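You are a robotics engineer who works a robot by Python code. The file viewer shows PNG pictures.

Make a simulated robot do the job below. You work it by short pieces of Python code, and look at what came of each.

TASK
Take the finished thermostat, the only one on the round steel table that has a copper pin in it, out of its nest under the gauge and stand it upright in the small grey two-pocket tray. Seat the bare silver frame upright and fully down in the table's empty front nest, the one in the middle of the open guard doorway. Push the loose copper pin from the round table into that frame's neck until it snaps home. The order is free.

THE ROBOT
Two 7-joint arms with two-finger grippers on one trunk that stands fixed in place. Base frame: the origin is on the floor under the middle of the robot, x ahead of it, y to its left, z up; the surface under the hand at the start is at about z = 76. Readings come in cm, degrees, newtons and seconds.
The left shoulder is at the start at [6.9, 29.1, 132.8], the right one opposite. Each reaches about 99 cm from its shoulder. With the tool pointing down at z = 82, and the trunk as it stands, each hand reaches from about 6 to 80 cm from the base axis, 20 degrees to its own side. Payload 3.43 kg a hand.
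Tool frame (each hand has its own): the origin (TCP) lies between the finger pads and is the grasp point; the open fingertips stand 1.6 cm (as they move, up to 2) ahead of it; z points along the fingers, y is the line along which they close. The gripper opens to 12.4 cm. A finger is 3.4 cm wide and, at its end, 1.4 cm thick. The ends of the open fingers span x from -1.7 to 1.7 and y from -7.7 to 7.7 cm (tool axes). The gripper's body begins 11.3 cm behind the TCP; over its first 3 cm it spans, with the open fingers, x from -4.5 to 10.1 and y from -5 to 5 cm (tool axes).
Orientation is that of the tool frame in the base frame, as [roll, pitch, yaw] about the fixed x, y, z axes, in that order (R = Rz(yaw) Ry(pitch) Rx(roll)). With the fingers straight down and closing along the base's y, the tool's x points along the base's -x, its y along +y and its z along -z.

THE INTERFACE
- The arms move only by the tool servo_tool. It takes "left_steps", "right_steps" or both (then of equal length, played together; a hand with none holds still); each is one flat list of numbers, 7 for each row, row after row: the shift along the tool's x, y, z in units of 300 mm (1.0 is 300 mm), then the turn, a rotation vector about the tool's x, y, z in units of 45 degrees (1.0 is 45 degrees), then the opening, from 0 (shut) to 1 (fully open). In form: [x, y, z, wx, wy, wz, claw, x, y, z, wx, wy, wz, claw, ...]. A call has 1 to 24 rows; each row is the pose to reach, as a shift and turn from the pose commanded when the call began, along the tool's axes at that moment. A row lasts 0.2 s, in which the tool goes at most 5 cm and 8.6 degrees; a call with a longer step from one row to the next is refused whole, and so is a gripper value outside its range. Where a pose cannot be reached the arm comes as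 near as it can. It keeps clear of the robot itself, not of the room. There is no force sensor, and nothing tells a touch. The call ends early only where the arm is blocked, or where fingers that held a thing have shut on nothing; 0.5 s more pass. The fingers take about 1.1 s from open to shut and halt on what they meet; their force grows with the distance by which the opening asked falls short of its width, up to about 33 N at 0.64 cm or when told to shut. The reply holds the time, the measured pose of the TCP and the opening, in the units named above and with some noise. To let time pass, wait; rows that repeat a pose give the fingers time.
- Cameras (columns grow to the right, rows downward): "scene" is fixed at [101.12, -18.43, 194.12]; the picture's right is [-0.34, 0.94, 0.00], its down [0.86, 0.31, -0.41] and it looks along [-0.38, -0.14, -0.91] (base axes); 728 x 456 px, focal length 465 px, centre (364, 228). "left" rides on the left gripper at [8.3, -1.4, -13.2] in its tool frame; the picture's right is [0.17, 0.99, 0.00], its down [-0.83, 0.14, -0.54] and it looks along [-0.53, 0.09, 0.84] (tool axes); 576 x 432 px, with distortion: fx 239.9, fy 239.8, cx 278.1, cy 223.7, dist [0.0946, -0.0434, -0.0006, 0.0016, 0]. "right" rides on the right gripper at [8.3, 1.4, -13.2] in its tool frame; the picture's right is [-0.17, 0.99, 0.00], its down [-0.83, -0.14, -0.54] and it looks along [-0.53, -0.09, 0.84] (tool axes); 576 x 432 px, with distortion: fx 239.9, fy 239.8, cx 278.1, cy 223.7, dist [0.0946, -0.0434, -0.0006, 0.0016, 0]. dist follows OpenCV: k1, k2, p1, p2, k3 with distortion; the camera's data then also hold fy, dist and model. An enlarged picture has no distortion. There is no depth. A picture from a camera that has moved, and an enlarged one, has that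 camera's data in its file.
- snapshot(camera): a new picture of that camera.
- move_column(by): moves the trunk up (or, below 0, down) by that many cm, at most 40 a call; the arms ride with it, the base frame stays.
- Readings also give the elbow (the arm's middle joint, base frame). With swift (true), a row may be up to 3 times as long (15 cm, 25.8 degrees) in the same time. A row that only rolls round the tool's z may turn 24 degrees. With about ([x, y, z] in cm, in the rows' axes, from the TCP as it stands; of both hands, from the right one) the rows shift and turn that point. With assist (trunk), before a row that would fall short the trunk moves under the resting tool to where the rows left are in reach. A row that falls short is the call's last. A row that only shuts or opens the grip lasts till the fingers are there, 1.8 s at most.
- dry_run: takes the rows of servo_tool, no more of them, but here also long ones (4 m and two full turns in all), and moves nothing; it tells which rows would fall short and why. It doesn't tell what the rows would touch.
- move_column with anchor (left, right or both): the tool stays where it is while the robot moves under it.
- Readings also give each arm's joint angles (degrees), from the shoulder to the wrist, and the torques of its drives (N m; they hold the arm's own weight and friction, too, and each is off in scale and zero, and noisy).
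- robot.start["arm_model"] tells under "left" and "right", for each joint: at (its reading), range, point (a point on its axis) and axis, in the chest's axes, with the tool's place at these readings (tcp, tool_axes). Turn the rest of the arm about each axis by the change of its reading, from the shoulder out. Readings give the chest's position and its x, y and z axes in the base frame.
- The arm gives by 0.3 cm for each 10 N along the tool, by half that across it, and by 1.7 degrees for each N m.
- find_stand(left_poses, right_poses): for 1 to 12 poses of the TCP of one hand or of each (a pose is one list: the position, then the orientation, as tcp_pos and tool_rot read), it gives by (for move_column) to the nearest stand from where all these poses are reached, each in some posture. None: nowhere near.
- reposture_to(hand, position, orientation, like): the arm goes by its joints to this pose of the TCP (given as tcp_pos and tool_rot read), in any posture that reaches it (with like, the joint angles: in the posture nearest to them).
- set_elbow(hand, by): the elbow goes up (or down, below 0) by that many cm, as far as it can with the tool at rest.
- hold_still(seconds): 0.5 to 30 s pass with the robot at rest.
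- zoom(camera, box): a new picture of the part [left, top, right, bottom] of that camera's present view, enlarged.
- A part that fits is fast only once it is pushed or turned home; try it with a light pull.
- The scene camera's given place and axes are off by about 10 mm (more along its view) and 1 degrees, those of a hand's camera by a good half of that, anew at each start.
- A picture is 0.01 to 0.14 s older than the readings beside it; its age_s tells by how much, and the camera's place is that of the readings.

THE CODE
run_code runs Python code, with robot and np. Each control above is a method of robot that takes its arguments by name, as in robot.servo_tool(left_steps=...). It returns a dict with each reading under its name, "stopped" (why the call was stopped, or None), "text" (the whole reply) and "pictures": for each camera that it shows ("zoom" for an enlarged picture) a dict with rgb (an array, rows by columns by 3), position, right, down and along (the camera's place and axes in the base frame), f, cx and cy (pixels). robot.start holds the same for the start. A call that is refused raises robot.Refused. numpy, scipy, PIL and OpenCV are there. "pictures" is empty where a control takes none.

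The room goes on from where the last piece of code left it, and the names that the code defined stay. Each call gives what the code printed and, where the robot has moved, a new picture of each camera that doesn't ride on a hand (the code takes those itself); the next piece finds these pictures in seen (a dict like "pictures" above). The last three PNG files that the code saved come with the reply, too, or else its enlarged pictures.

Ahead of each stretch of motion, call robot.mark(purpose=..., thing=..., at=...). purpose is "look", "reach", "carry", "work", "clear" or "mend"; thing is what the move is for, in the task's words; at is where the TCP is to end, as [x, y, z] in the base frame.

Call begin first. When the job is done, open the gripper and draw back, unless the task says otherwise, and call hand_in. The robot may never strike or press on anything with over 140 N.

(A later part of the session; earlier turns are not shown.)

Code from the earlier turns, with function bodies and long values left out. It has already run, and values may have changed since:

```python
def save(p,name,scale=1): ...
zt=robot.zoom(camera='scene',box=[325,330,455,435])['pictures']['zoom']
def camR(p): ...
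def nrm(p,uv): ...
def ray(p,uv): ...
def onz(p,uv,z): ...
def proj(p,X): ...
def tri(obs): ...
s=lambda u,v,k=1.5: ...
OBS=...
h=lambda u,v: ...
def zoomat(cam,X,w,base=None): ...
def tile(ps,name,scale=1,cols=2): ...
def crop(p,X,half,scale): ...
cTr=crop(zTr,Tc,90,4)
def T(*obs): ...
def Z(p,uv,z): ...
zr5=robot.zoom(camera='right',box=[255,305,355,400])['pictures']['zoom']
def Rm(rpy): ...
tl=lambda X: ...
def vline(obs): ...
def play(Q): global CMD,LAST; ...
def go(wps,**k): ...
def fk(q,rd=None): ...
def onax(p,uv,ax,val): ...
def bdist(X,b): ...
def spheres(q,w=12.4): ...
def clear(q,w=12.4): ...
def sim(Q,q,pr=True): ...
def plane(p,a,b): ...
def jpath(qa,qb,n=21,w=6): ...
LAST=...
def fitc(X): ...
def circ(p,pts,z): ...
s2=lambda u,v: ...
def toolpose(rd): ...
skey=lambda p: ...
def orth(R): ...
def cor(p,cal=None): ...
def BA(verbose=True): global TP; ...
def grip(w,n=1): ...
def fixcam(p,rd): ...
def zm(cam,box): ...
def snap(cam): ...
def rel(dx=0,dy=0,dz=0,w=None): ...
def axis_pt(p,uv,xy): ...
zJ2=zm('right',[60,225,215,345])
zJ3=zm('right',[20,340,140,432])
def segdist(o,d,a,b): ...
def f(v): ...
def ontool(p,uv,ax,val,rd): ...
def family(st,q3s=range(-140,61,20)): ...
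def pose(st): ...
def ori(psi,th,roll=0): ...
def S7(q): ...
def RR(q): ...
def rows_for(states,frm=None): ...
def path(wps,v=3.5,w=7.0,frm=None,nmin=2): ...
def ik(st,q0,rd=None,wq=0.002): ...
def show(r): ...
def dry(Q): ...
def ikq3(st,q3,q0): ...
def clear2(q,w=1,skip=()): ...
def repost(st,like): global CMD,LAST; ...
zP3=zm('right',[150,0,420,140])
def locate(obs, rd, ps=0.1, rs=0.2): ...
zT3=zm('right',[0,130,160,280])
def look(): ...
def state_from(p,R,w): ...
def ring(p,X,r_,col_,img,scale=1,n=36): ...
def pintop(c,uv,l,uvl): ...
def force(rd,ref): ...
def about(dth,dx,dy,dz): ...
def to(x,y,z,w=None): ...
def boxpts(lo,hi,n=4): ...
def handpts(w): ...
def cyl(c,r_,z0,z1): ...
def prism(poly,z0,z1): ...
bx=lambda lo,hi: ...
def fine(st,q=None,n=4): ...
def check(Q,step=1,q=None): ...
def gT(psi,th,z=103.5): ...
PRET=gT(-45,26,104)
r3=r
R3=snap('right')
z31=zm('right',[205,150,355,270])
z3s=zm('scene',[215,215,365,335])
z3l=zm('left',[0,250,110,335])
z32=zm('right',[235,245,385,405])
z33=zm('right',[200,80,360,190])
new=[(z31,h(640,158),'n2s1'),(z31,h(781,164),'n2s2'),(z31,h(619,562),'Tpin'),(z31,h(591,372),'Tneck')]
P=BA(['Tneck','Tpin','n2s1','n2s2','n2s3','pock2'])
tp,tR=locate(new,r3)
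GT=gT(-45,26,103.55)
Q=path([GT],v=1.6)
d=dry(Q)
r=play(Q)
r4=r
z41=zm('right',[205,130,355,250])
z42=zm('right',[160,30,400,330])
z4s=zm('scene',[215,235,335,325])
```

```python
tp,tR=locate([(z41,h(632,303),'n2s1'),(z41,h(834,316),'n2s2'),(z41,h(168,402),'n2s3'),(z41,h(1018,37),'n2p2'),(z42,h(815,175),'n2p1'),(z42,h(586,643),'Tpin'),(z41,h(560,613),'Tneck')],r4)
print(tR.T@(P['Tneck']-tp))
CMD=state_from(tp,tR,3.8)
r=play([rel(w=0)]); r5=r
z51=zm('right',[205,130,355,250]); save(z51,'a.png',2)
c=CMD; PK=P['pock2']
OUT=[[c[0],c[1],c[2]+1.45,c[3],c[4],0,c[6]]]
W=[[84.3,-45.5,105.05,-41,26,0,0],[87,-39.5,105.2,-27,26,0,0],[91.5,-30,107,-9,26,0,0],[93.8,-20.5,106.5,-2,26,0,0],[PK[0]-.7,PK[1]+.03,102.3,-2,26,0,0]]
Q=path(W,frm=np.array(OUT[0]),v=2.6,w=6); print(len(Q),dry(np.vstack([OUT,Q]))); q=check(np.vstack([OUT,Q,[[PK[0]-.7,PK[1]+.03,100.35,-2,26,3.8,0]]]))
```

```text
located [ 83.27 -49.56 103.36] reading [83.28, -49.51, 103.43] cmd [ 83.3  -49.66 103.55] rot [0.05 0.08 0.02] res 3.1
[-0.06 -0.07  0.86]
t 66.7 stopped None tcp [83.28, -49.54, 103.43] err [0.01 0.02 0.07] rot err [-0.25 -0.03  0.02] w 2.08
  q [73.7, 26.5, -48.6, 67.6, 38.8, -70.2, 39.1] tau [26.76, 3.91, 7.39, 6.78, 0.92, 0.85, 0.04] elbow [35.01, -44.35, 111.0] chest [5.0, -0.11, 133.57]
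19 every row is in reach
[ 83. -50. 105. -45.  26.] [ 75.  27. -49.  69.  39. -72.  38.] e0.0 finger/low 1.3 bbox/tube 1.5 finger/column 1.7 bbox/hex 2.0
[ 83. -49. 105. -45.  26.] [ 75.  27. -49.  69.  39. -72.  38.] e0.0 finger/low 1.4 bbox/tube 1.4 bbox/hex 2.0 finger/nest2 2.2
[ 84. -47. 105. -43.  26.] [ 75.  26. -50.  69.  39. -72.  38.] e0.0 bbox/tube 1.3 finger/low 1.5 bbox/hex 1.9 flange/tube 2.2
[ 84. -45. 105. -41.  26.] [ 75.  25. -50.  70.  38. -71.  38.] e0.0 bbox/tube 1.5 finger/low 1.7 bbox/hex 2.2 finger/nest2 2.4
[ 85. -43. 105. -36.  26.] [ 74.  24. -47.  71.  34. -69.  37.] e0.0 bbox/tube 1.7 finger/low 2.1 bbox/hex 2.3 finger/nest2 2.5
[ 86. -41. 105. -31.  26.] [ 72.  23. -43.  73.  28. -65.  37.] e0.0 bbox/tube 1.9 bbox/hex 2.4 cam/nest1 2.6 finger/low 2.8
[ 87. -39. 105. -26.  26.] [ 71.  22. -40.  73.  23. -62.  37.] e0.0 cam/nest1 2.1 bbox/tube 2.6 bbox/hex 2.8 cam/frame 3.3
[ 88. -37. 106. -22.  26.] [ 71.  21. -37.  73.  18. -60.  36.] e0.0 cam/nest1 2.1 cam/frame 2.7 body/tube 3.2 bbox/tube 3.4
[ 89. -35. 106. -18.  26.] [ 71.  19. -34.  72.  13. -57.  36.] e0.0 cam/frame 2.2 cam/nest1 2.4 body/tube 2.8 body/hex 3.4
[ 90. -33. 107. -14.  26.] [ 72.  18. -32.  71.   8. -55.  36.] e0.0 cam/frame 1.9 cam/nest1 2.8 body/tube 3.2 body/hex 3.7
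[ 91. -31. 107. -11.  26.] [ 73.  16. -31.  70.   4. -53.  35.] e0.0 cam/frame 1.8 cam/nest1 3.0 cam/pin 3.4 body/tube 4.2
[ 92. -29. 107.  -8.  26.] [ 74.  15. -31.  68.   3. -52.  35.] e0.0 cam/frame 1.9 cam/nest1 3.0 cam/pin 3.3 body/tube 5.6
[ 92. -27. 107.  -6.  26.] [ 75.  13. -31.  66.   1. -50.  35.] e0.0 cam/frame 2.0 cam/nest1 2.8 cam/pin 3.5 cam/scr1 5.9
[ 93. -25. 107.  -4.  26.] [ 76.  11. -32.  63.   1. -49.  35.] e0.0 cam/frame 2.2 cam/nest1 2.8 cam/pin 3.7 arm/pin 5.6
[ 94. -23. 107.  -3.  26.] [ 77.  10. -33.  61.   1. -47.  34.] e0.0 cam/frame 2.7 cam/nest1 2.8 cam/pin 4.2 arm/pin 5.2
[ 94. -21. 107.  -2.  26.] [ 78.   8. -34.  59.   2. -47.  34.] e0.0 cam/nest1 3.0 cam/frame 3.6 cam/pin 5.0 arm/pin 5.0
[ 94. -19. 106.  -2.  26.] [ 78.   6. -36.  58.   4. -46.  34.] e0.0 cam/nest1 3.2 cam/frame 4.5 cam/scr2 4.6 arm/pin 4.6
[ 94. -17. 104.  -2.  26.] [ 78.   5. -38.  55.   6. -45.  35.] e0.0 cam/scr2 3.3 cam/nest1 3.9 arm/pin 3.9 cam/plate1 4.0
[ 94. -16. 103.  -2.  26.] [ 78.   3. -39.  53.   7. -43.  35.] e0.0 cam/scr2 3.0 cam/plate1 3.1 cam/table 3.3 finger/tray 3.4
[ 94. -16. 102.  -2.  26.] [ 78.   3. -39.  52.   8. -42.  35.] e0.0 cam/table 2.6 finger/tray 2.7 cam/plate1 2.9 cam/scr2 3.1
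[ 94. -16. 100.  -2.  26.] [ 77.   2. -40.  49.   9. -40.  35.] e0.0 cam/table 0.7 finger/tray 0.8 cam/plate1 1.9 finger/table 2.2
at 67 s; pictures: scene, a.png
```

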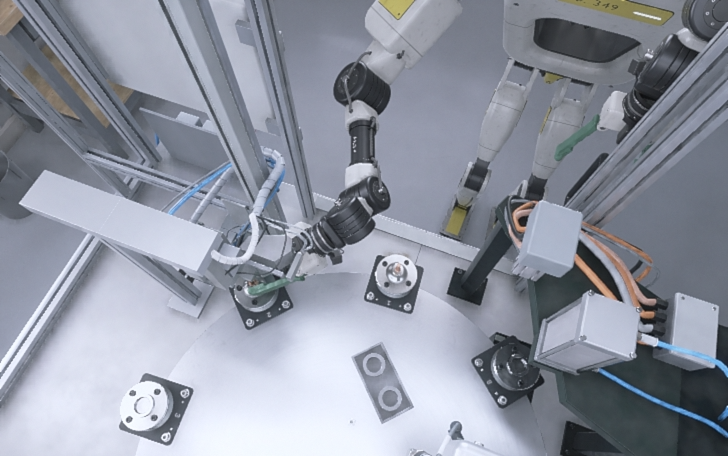

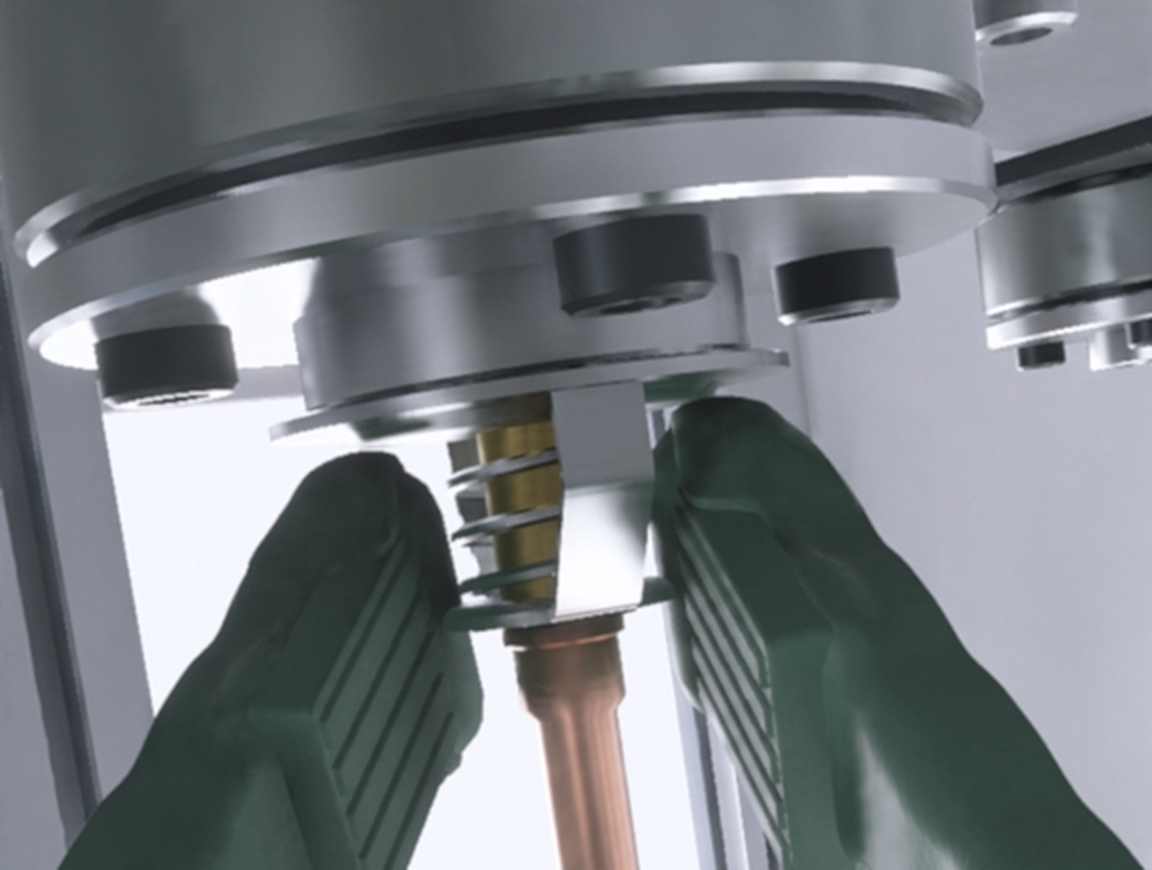

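```python
robot.mark(purpose='carry',thing='finished thermostat',at=[float(PK[0]-.8),float(PK[1]),100.35])
r=play([rel(dz=v) for v in (.2,.55,.95,1.3,1.55)]); r6=r
z61=zm('right',[205,110,355,230]); save(z61,'a.png',2)
```

```text
t 68.1 stopped None tcp [83.31, -49.55, 104.87] err [ 0.04  0.01 -0.04] rot err [-0.11  0.11  0.12] w 2.08
  q [74.7, 27.0, -48.7, 69.1, 39.2, -71.9, 38.0] tau [27.37, 5.4, 7.66, 6.75, 0.97, 1.01, 0.0] elbow [35.19, -44.24, 111.7] chest [5.0, -0.1, 133.57]
at 68 s; pictures: scene, a.png
```

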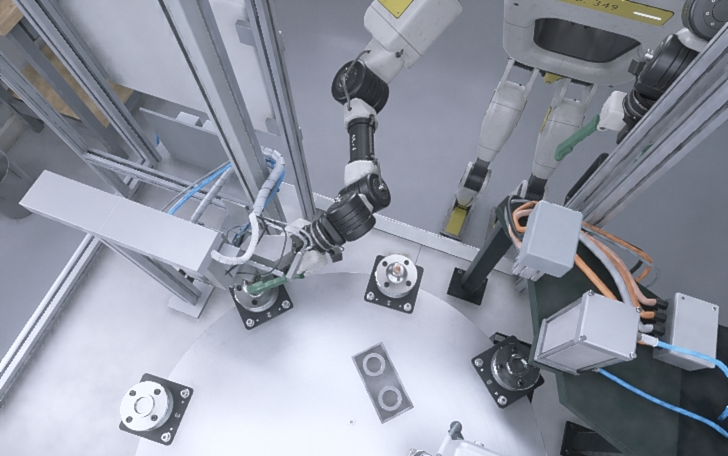

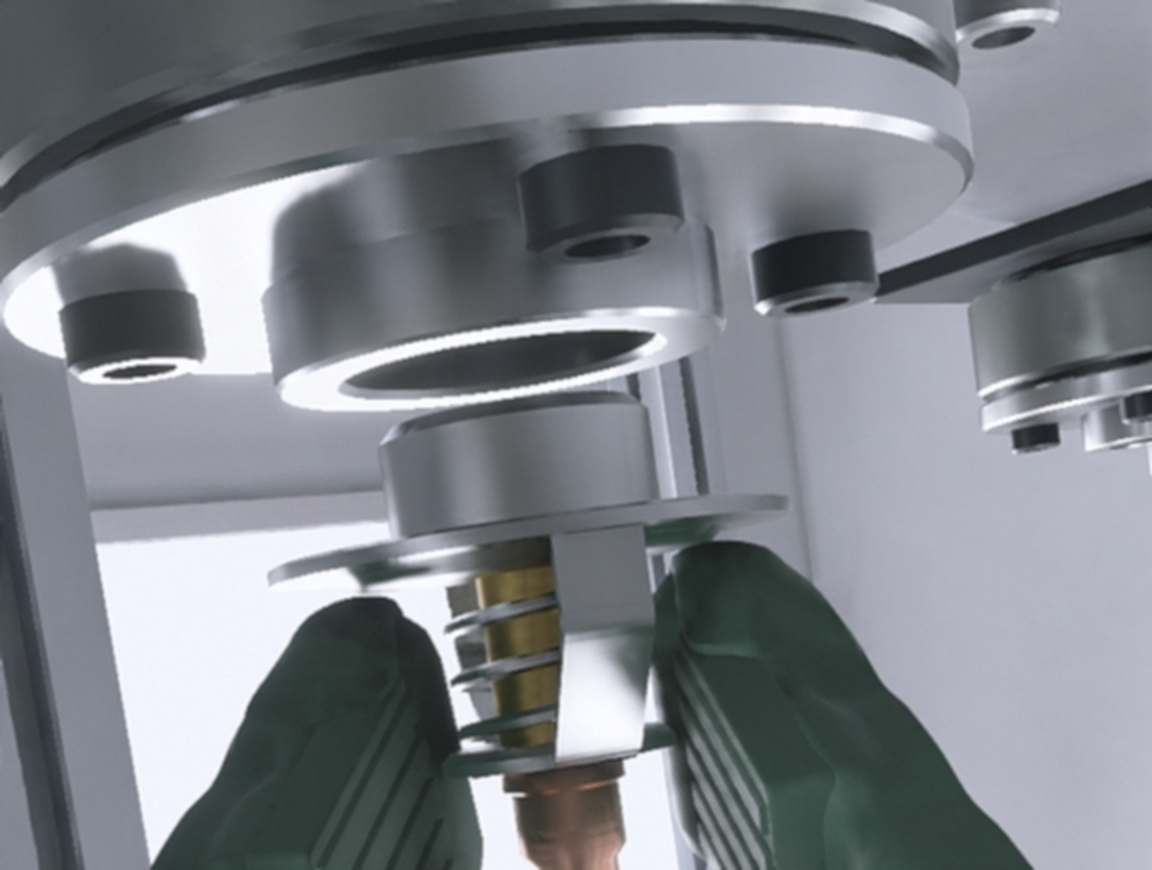

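```python
W=[[84.3,-45.5,105.0,-41,26,0,0],[87.3,-39.5,105.2,-27,26,0,0],[92,-30,107.2,-9,26,0,0],[93.8,-20.5,106.5,-2,26.5,0,0],[PK[0]-.8,PK[1]+.07,102.1,-2,26.5,0,0]]
Q=path(W,v=2.4,w=6); d=dry(Q); print(len(Q),d); assert d.startswith('every')
r=play(Q); r7=r
R7=snap('right'); z71=zm('right',[205,110,355,230]); z7s=zm('scene',[325,335,455,435]); z7n=zm('scene',[330,225,490,400])
save(R7,'a.png',2); save(z71,'b.png',2); tile([z7s,z7n],'c.png',1.5,1)
```

```text
20 every row is in reach
t 72.4 stopped None tcp [93.59, -15.57, 102.06] err [-0.08 -0.03 -0.04] rot err [-0.36  0.01 -0.12] w 2.08
  q [77.1, 2.4, -37.9, 52.0, 8.8, -42.8, 32.4] tau [29.22, -2.42, 5.01, 10.02, 1.04, 0.92, -0.04] elbow [39.12, -28.53, 111.32] chest [5.01, -0.09, 133.58]
at 72 s; pictures: scene, a.png, b.png, c.png
```

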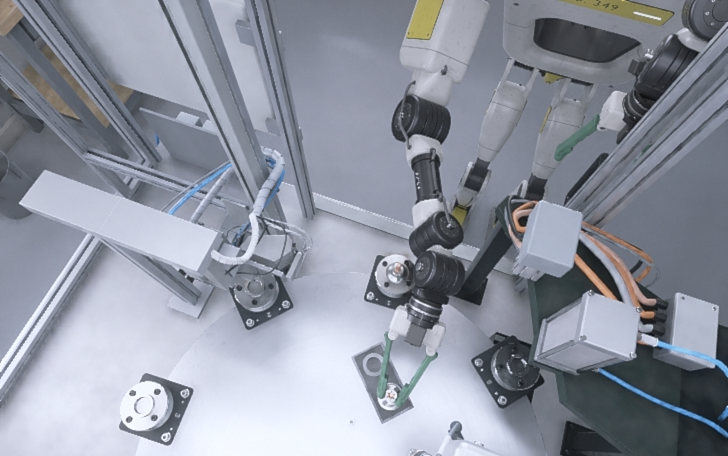

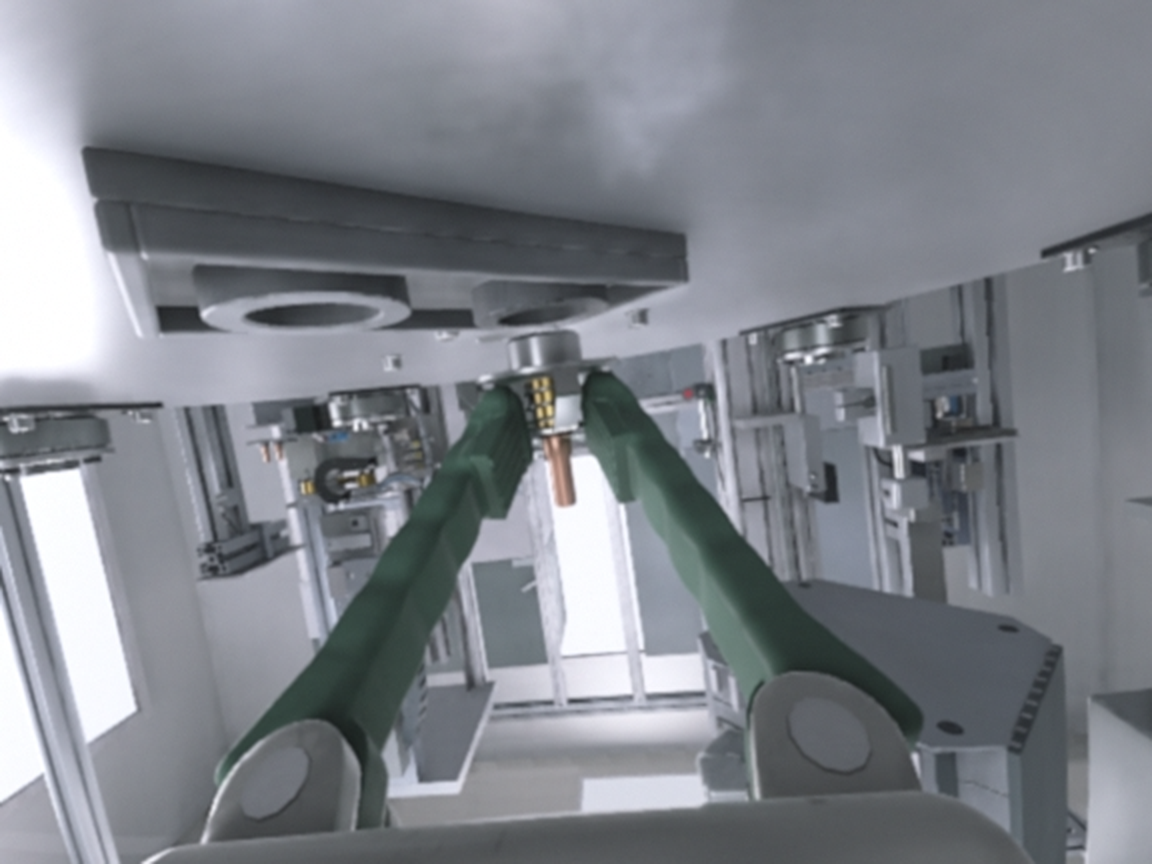

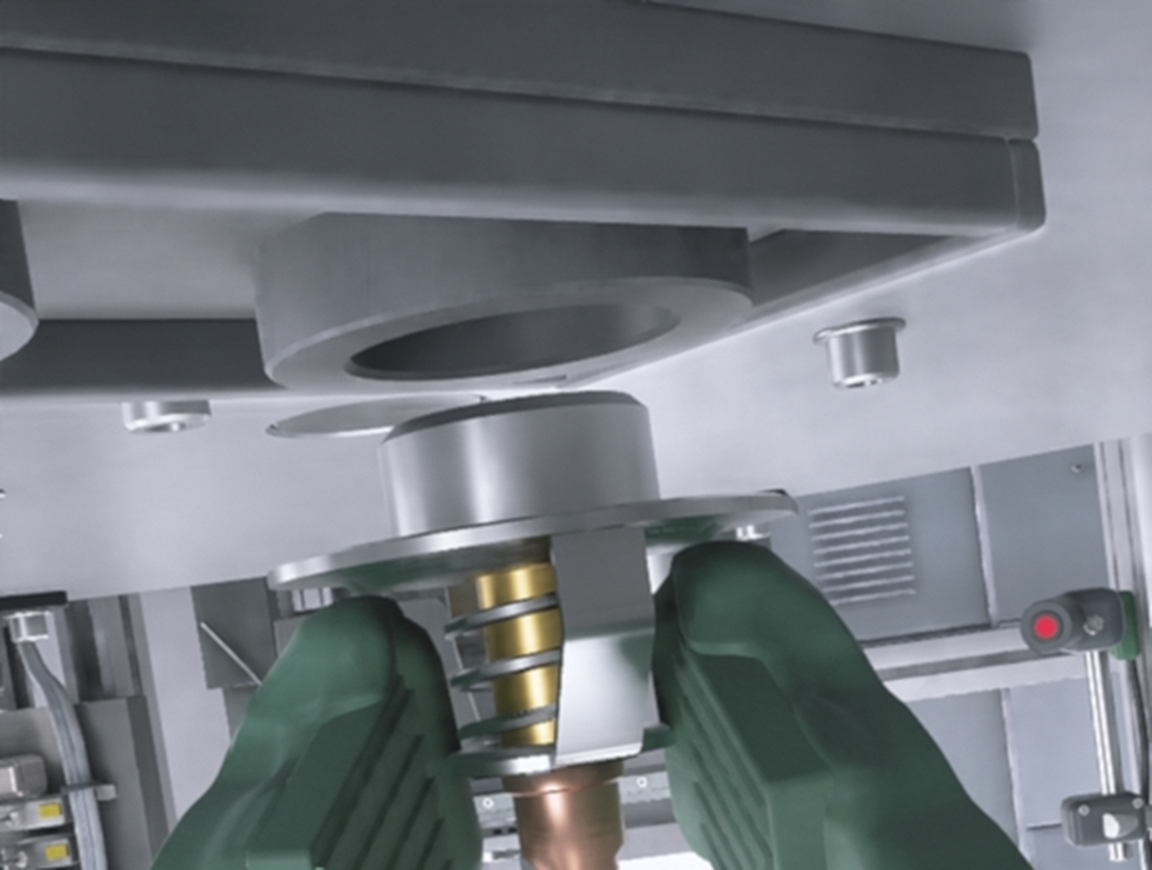

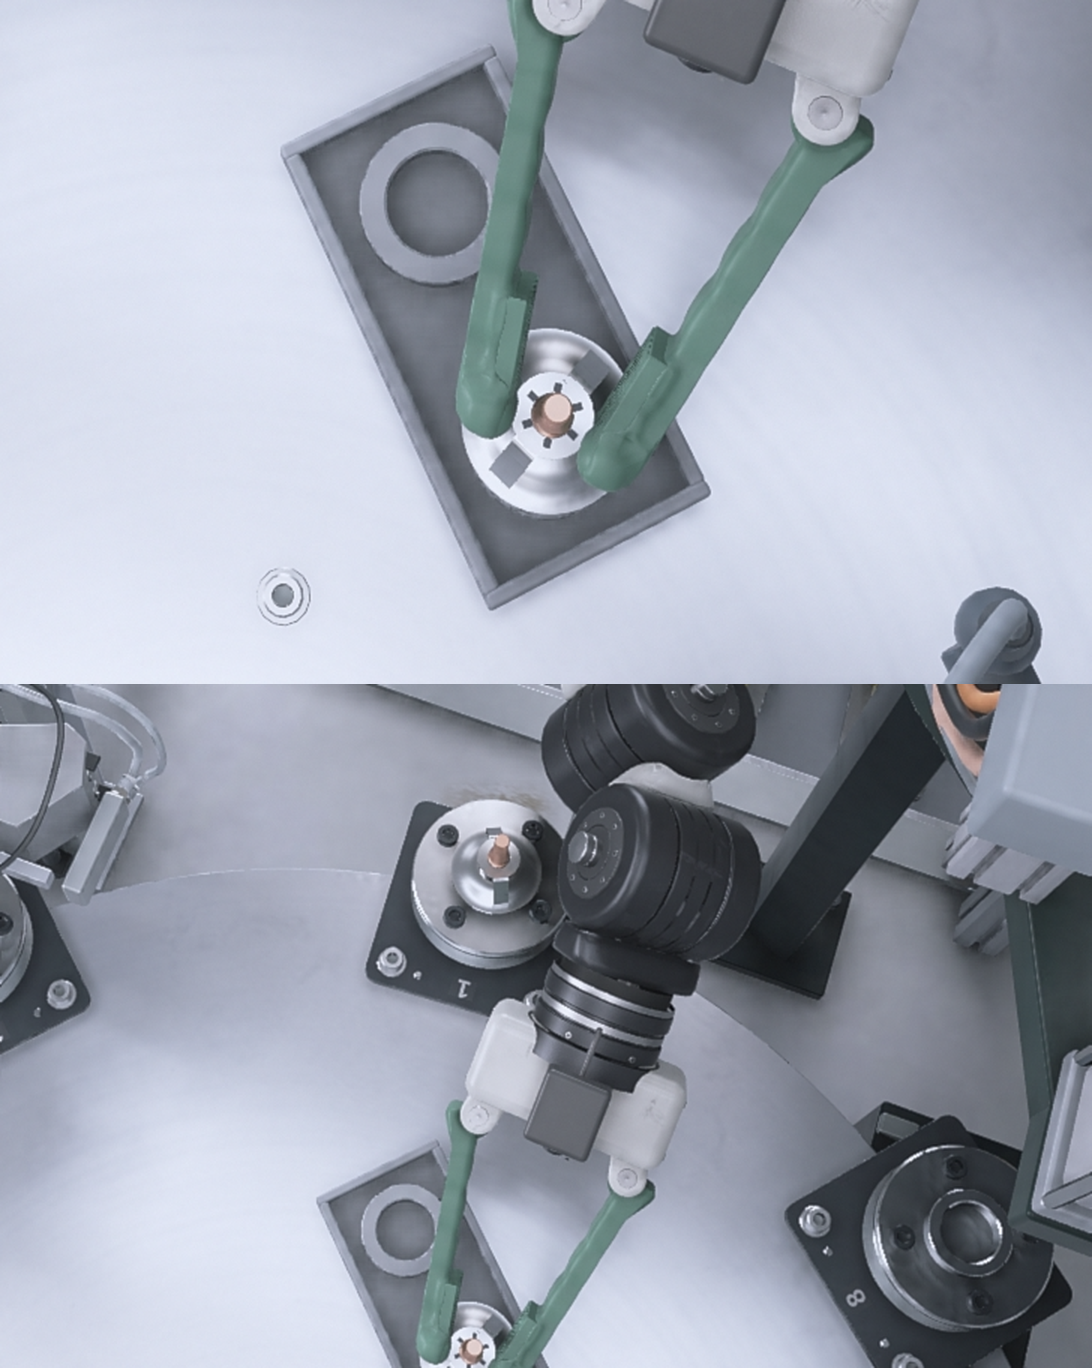

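```python
print(CMD, LAST['right_tcp_pos'] if 'right_tcp_pos' in LAST else [k for k in LAST.keys()])
print(Z(z7s,s(553,421),99.6), Z(zt,s(546,444),97.78), Z(z7s,s(557,409),104.5))
print(PK)
save(z71,'a.png',2); save(z7s,'b.png',1.5)
```

```text
[ 93.67 -15.54 102.1   -2.    26.5    0.     0.  ] [93.59, -15.57, 102.06]
[ 94.27 -15.58  99.6 ] [ 94.48 -15.62  97.78] [ 94.37 -15.73 104.5 ]
[ 94.47 -15.61  97.78]
at 72 s; pictures: a.png, b.png
```

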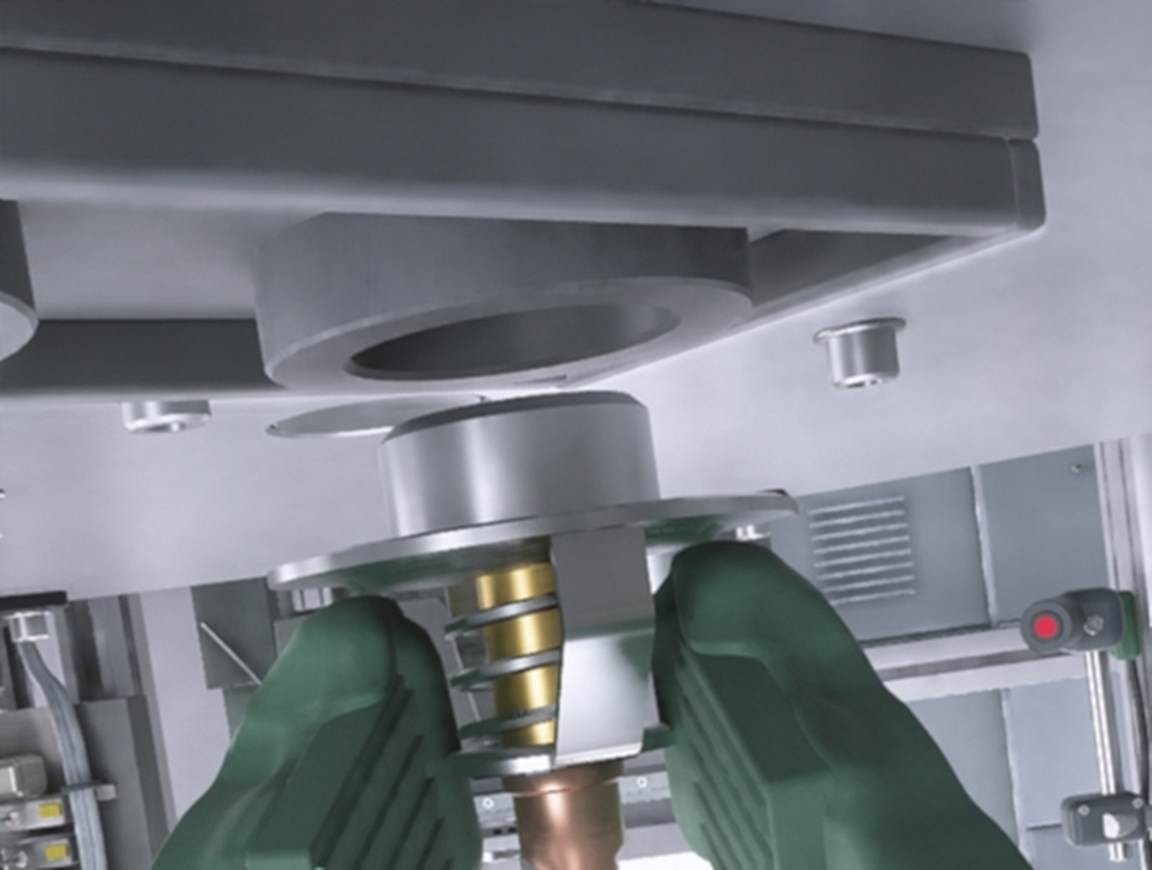

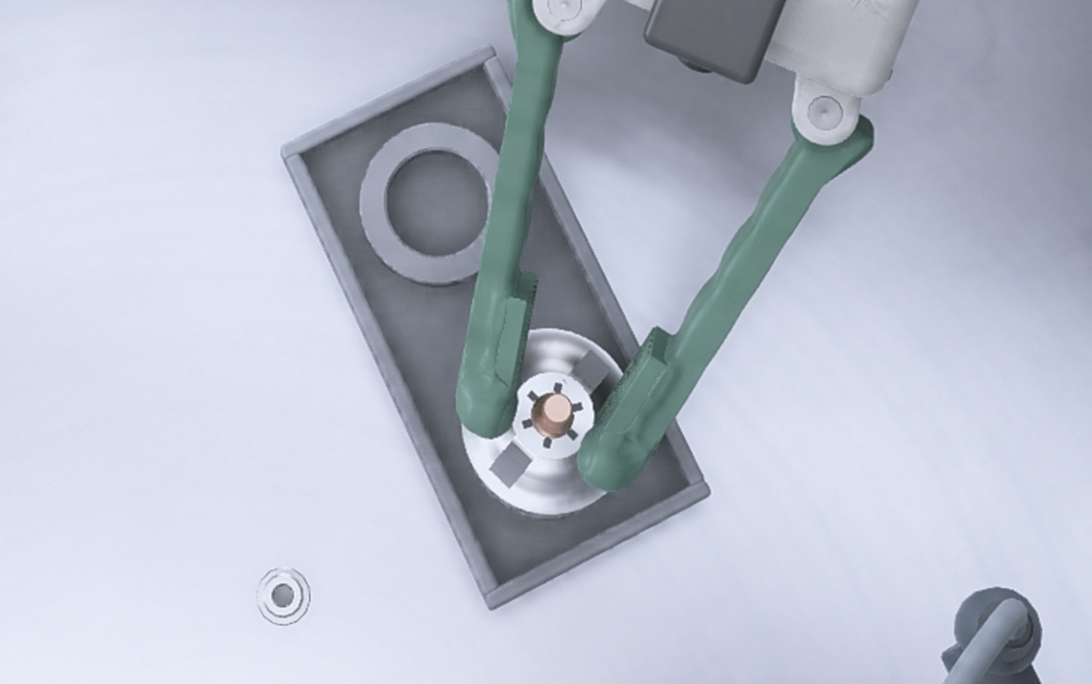

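```python
robot.mark(purpose="carry",thing="finished thermostat",at=[93.82,-15.54,100.4])
ref8=LAST
Q=path([rel(0.15,0,-0.4),rel(0.15,0,-1.7)],v=0.4)
print(len(Q))
r8=play(Q)
print(force(r8,ref8))
z81=zm('right',[200,130,400,280]) if False else None
print({k:v for k,v in z71.items() if k!='rgb'})
print({k:v for k,v in z7s.items() if k!='rgb'})
```

```text
6
t 73.9 stopped None tcp [93.72, -15.67, 100.53] err [-0.1  -0.13  0.13] rot err [-0.31  0.01 -0.03] w 2.08
  q [77.0, 1.7, -38.3, 49.0, 9.4, -40.1, 32.6] tau [27.97, -2.64, 4.06, 8.65, 1.03, 0.82, 0.06] elbow [39.0, -28.23, 111.14] chest [4.97, -0.1, 133.58]
[-5.32 -1.22  3.59]
{'position': array([ 78.14, -13.61, 100.51]), 'right': array([0.11, 0.98, 0.14]), 'down': array([-0.12, -0.13,  0.98]), 'along': array([ 0.99, -0.13,  0.1 ]), 'f': 885.3, 'cx': 281.4, 'cy': 411.9, 'age_s': 0.037, 'cam': 'right', 'orig': {'position': array([ 78.09, -13.86, 100.57]), 'right': array([0.11, 0.98, 0.14]), 'down': array([-0.12, -0.13,  0.98]), 'along': array([ 0.99, -0.13,  0.1 ])}}
{'position': array([101.12, -18.43, 194.12]), 'right': array([-0.34,  0.94,  0.  ]), 'down': array([ 0.86,  0.31, -0.41]), 'along': array([-0.38, -0.14, -0.91]), 'f': 2122.2, 'cx': 245.4, 'cy': -487.9, 'age_s': 0.086, 'cam': 'scene'}
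at 74 s; pictures: scene
```

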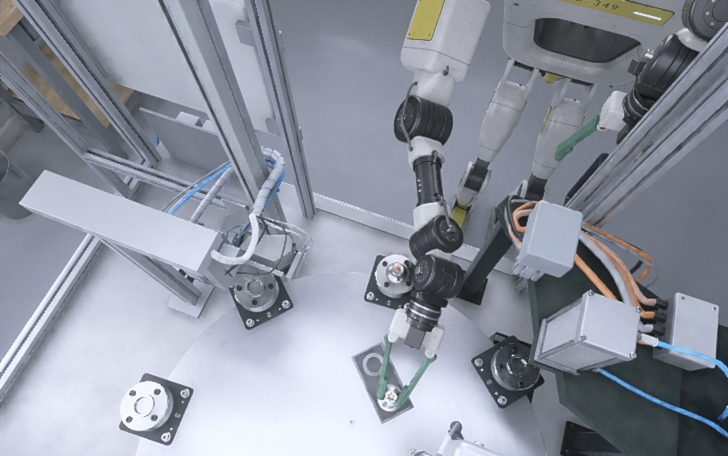

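```python
def boxof(z,f0,cx0,cy0,W,H):
    k=z['f']/f0
    l=cx0-z['cx']/k; t=cy0-z['cy']/k
    return [l,t,l+W/k,t+H/k]
bh=boxof(z71,239.9,278.1,223.7,576,435); bs=boxof(z7s,465,364,228,728,456)
print(bh,bs)
z81=zm('right',bh); z8s=zm('scene',bs)
save(z81,'a.png',2); save(z8s,'b.png',1.5)
```

```text
[201.84578109115557, 112.08268383598778, 357.93117587258564, 229.95967468654692] [310.2298558100085, 334.9048628781453, 469.7435679954764, 434.82004523607577]
at 74 s; pictures: a.png, b.png
```

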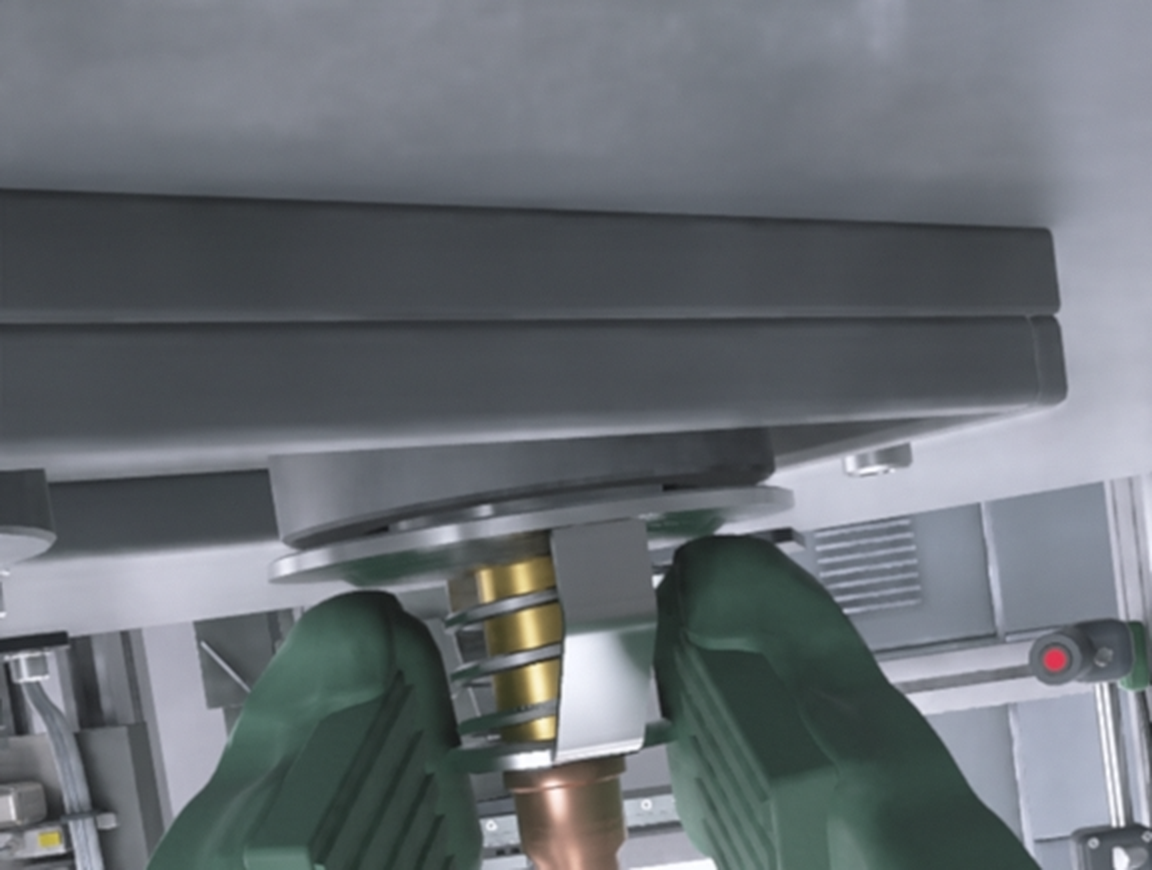

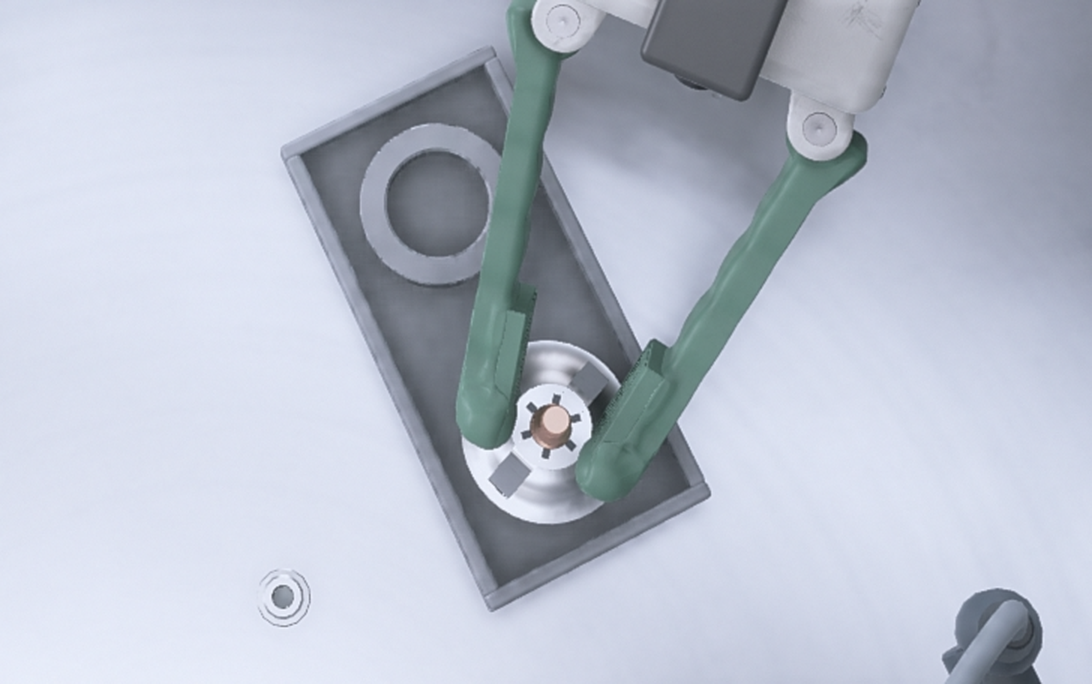

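```python
r8=play(np.array([rel(0,0,-0.08),rel(0,0,-0.14)]))
print(force(r8,ref8))
END=np.array([83,-21,113,0,28,3.8,0.])
robot.mark(purpose="clear",thing="finished thermostat",at=END[:3].tolist())
r9=play(np.array([rel(0,0,0,w=3.8)]))
z91=zm('right',bh); z9s=zm('scene',bs)
save(z91,'a.png',2); save(z9s,'b.png',1.5)
Q=path([rel(-0.6,0,3.0),np.array([91,-16.5,108.5,-1.5,27,3.8,0]),END],v=2.5)
print(len(Q)); check(Q,1); print(dry(Q))
```

```text
t 74.4 stopped None tcp [93.71, -15.66, 100.52] err [-0.11 -0.12  0.26] rot err [-0.36 -0.19 -0.12] w 2.08
  q [76.9, 1.7, -38.3, 49.0, 9.6, -39.9, 32.6] tau [25.6, -3.05, 3.32, 7.59, 0.6, 0.37, 0.09] elbow [39.0, -28.23, 111.14] chest [4.95, -0.1, 133.59]
[-4.83 -1.89  6.18]
t 75.2 stopped None tcp [93.7, -15.58, 100.31] err [-0.12 -0.04  0.05] rot err [ 0.04 -0.1  -0.11] w 3.78
  q [76.7, 1.7, -38.0, 49.2, 9.4, -39.7, 32.8] tau [26.61, -2.18, 3.86, 7.21, 0.87, 0.23, 0.05] elbow [38.63, -28.25, 111.33] chest [4.95, -0.08, 133.58]
10
[ 94. -16. 101.  -2.  26.] [ 77.   2. -38.  50.   9. -41.  33.] e0.0 finger/tray 1.5 cam/table 1.5 cam/plate1 2.2 arm/pin 2.9
[ 93. -16. 103.  -2.  26.] [ 77.   2. -37.  53.   9. -44.  32.] e0.0 finger/tray 3.1 cam/table 3.1 cam/scr2 3.3 cam/plate1 3.3
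[ 93. -16. 105.  -2.  27.] [ 77.   4. -37.  58.   8. -48.  32.] e0.0 arm/gpost 3.8 cam/nest1 4.7 arm/green2 4.7 cam/scr2 4.8
[ 92. -16. 107.  -2.  27.] [ 76.   5. -35.  64.   7. -52.  31.] e0.0 arm/gpost 4.1 arm/g3 4.6 arm/g1 4.7 arm/green2 5.0
[ 91. -17. 109.  -1.  27.] [ 75.   6. -34.  69.   5. -56.  31.] e0.0 arm/gpost 4.4 arm/g1 4.7 arm/g3 4.8 cam/frame 5.5
[ 89. -17. 110.  -1.  27.] [ 74.   7. -32.  74.   4. -59.  30.] e0.0 arm/gpost 4.8 arm/g1 5.0 arm/g3 5.4 cam/frame 5.4
[ 87. -18. 112.  -1.  28.] [ 72.   9. -30.  80.   2. -63.  30.] e0.0 cam/pin 5.0 arm/g1 5.2 arm/gpost 5.6 cam/frame 5.8
[ 85. -20. 112.  -0.  28.] [ 69.  10. -27.  86.  -1. -66.  30.] e0.0 cam/pin 4.7 arm/g1 5.9 cam/frame 6.5 arm/gpost 7.0
[ 84. -21. 113.  -0.  28.] [ 67.  11. -25.  90.  -2. -69.  29.] e0.0 cam/pin 4.8 arm/g1 6.6 cam/frame 7.0 arm/gpost 8.1
[ 83. -21. 113.   0.  28.] [ 66.  11. -24.  93.  -3. -70.  29.] e0.0 cam/pin 5.0 arm/g1 7.1 cam/frame 7.2 arm/gpost 8.6
every row is in reach
at 75 s; pictures: scene, a.png, b.png
```

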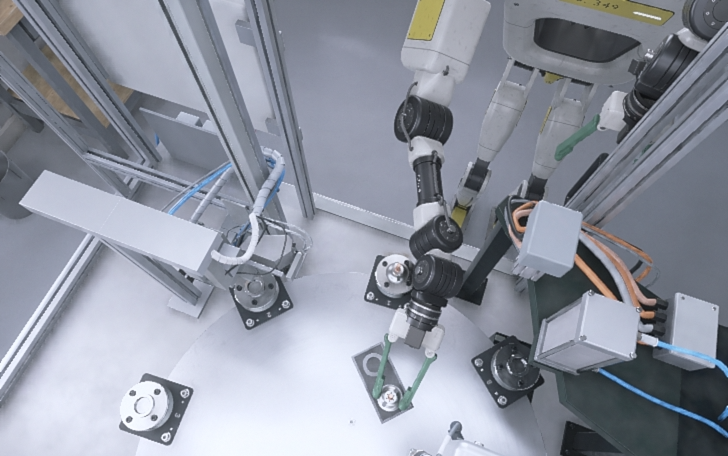

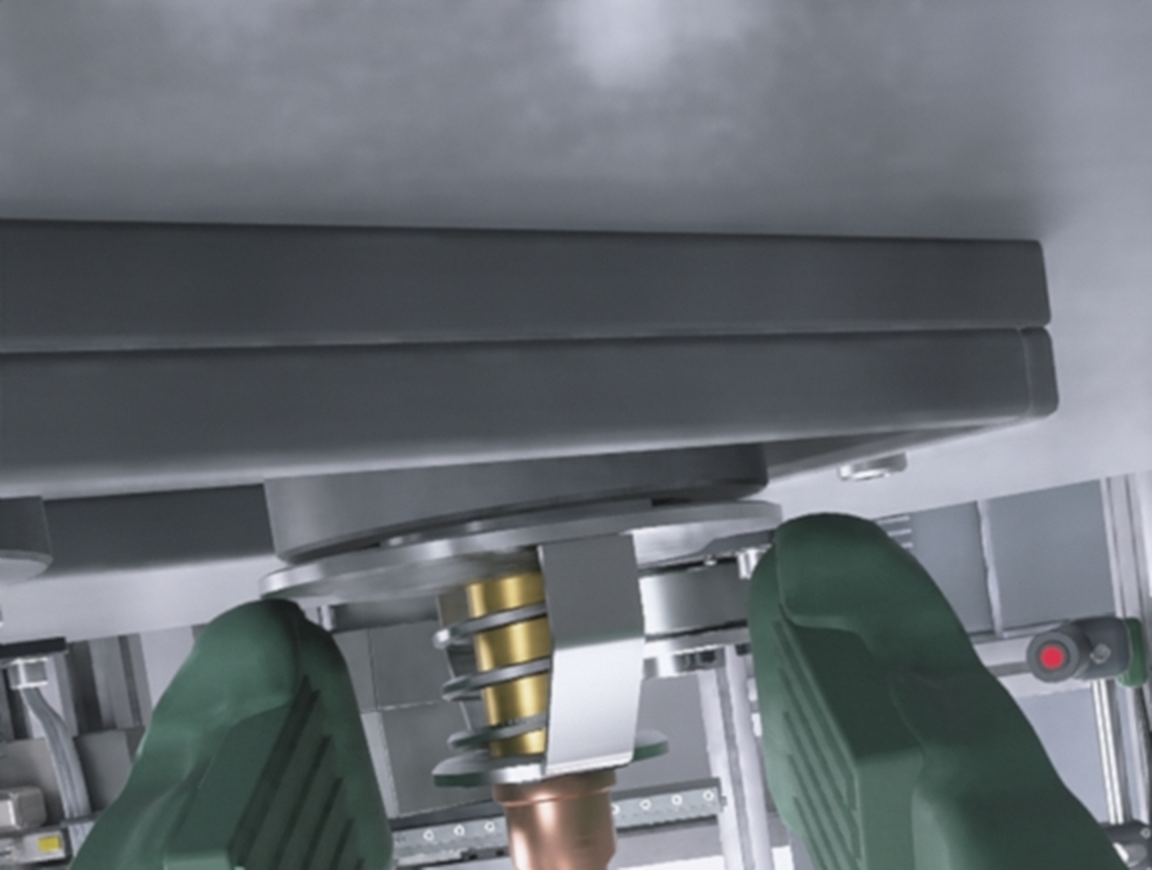

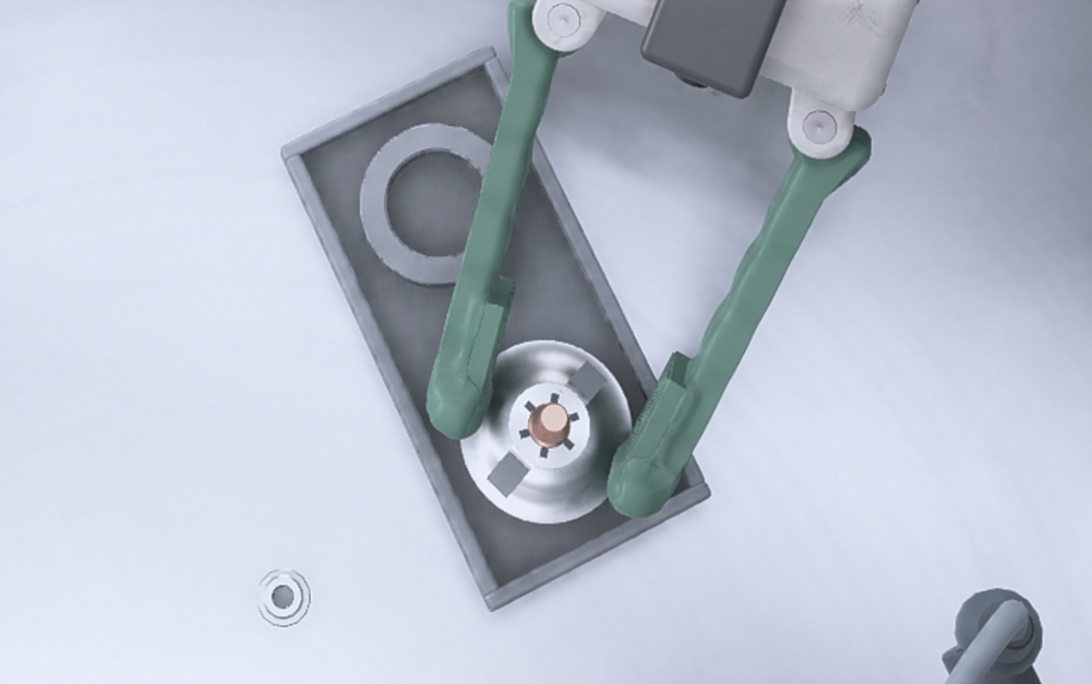

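```python
END=np.array([82,-23,119,1,24,9.0,0.])
Q=path([rel(-0.6,0,3.0),np.array([91,-16.7,109,-1.5,26.5,3.8,0]),END],v=2.8)
print(len(Q)); print(Q[:,5].round(2)); check(Q,1); print(dry(Q))
```

```text
11
[3.8  3.8  3.8  3.8  3.86 4.28 5.06 6.15 7.48 8.47 9.  ]
[ 94. -16. 101.  -2.  26.] [ 77.   2. -38.  50.   9. -41.  33.] e0.0 finger/tray 1.6 cam/table 1.6 cam/plate1 2.3 cam/scr2 2.9
[ 93. -16. 103.  -2.  26.] [ 77.   2. -37.  54.   9. -44.  32.] e0.0 finger/tray 3.3 cam/table 3.4 cam/scr2 3.4 cam/plate1 3.5
[ 93. -16. 105.  -2.  26.] [ 77.   4. -36.  59.   8. -49.  32.] e0.0 arm/gpost 3.9 cam/nest1 4.6 arm/g3 4.7 arm/green2 4.7
[ 92. -16. 108.  -2.  26.] [ 76.   5. -35.  65.   6. -53.  31.] e0.0 arm/gpost 4.3 arm/g1 4.7 arm/g3 4.7 arm/green2 5.3
[ 90. -17. 110.  -1.  26.] [ 75.   7. -33.  71.   5. -57.  30.] e0.0 arm/gpost 4.7 arm/g1 5.0 arm/g3 5.1 cam/frame 5.7
[ 89. -18. 112.  -1.  26.] [ 74.   8. -31.  76.   3. -60.  30.] e0.0 arm/g1 5.3 arm/gpost 5.6 cam/pin 5.7 arm/g3 5.9
[ 88. -19. 114.  -1.  26.] [ 73.   9. -29.  82.   1. -64.  30.] e0.0 cam/pin 6.0 arm/g1 6.0 arm/gpost 6.9 arm/g3 7.0
[ 86. -20. 116.  -0.  25.] [ 71.  10. -26.  87.  -2. -67.  29.] e0.0 cam/pin 6.9 arm/g1 7.2 arm/g3 8.4 arm/gpost 8.7
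[ 84. -21. 118.   0.  25.] [ 69.  10. -22.  93.  -5. -69.  28.] e0.0 cam/pin 8.1 arm/g1 8.9 arm/g3 10.0 cam/frame 10.6
[ 83. -22. 119.   1.  24.] [ 67.  10. -18.  96.  -7. -71.  28.] e0.0 cam/pin 9.1 finger/tube 10.0 finger/hex 10.1 arm/g1 10.2
[ 82. -23. 119.   1.  24.] [ 67.  10. -17.  98.  -9. -72.  27.] e0.0 finger/tube 9.2 finger/hex 9.3 cam/pin 9.7 body/tube 10.2
every row is in reach
at 75 s; pictures: scene
```

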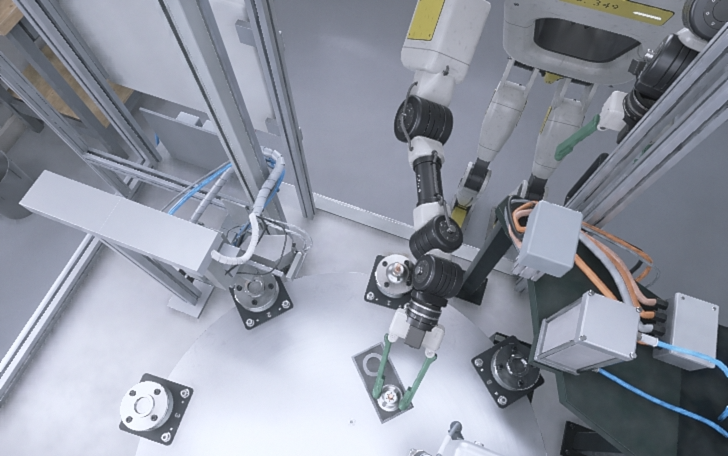

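```python
print([j['range'] for j in robot.start['arm_model']['right']['joints']] if 'joints' in robot.start['arm_model']['right'] else robot.start['arm_model']['right'].keys())
END=np.array([70,-23,120,4,18,10.0,0.])
Q=path([rel(-0.6,0,3.0),np.array([91,-16.7,109,-1.5,26.5,3.8,0]),np.array([82,-21.5,117.5,1,23,7.0,0.]),END],v=3.0)
print(len(Q)); print(Q[:,5].round(2)); check(Q,1); print(dry(Q))
zn=zm('scene',[340,230,460,305]); save(zn,'a.png',1.5)
```

```text
dict_keys(['at', 'range', 'point', 'axis', 'slides', 'tcp', 'tool_axes'])
15
[ 3.8   3.8   3.8   3.8   3.87  4.32  5.05  5.9   6.72  7.39  8.04  8.69  9.34  9.78 10.  ]
[ 94. -16. 101.  -2.  26.] [ 77.   2. -38.  50.   9. -41.  33.] e0.0 finger/tray 1.6 cam/table 1.6 cam/plate1 2.3 cam/scr2 2.9
[ 93. -16. 103.  -2.  26.] [ 77.   2. -37.  54.   9. -44.  32.] e0.0 finger/tray 3.3 cam/table 3.4 cam/scr2 3.4 cam/plate1 3.5
[ 93. -16. 105.  -2.  26.] [ 77.   4. -36.  59.   8. -49.  32.] e0.0 arm/gpost 3.9 cam/nest1 4.6 arm/g3 4.7 arm/green2 4.7
[ 92. -16. 108.  -2.  26.] [ 76.   5. -35.  65.   6. -53.  31.] e0.0 arm/gpost 4.3 arm/g1 4.7 arm/g3 4.7 arm/green2 5.3
[ 90. -17. 110.  -1.  26.] [ 75.   7. -33.  71.   5. -57.  30.] e0.0 arm/gpost 4.7 arm/g1 5.0 arm/g3 5.2 cam/frame 5.6
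[ 89. -18. 112.  -1.  26.] [ 74.   8. -31.  77.   3. -60.  30.] e0.0 arm/g1 5.4 cam/pin 5.5 arm/gpost 5.7 arm/g3 6.1
[ 87. -19. 114.  -0.  25.] [ 72.  10. -29.  84.   1. -64.  30.] e0.0 cam/pin 5.6 arm/g1 6.1 arm/gpost 7.1 cam/frame 7.4
[ 85. -20. 116.   0.  24.] [ 70.  11. -26.  90.  -1. -66.  29.] e0.0 cam/pin 6.5 arm/g1 7.1 cam/frame 8.7 arm/gpost 8.7
[ 83. -21. 117.   1.  23.] [ 67.  12. -23.  96.  -3. -69.  29.] e0.0 cam/pin 7.6 arm/g1 8.3 body/gpost 9.8 arm/g3 9.9
[ 81. -22. 118.   1.  22.] [ 65.  12. -21. 101.  -5. -71.  29.] e0.0 cam/pin 8.8 arm/g1 9.2 body/g1 9.6 body/gpost 9.8
[ 78. -22. 119.   2.  21.] [ 62.  12. -19. 107.  -7. -72.  28.] e0.0 body/g1 9.3 arm/g1 10.0 finger/tube 10.1 body/gpost 10.2
[ 76. -23. 119.   3.  20.] [ 59.  12. -16. 112.  -9. -74.  28.] e0.0 finger/tube 9.4 body/g1 9.5 finger/hex 9.9 finger/g1 10.1
[ 73. -23. 120.   3.  19.] [ 55.  12. -14. 118. -10. -76.  27.] e0.0 finger/tube 8.9 body/g1 9.8 finger/g1 9.8 finger/hex 9.8
[ 71. -23. 120.   4.  18.] [ 53.  11. -13. 122. -11. -76.  27.] e0.0 finger/tube 9.0 finger/g1 9.6 body/g1 9.9 finger/gpost 10.2
[ 70. -23. 120.   4.  18.] [ 52.  11. -12. 124. -12. -76.  27.] e0.0 finger/tube 9.2 finger/g1 9.6 finger/gpost 9.9 body/g1 10.0
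every row is in reach
at 75 s; pictures: scene, a.png
```

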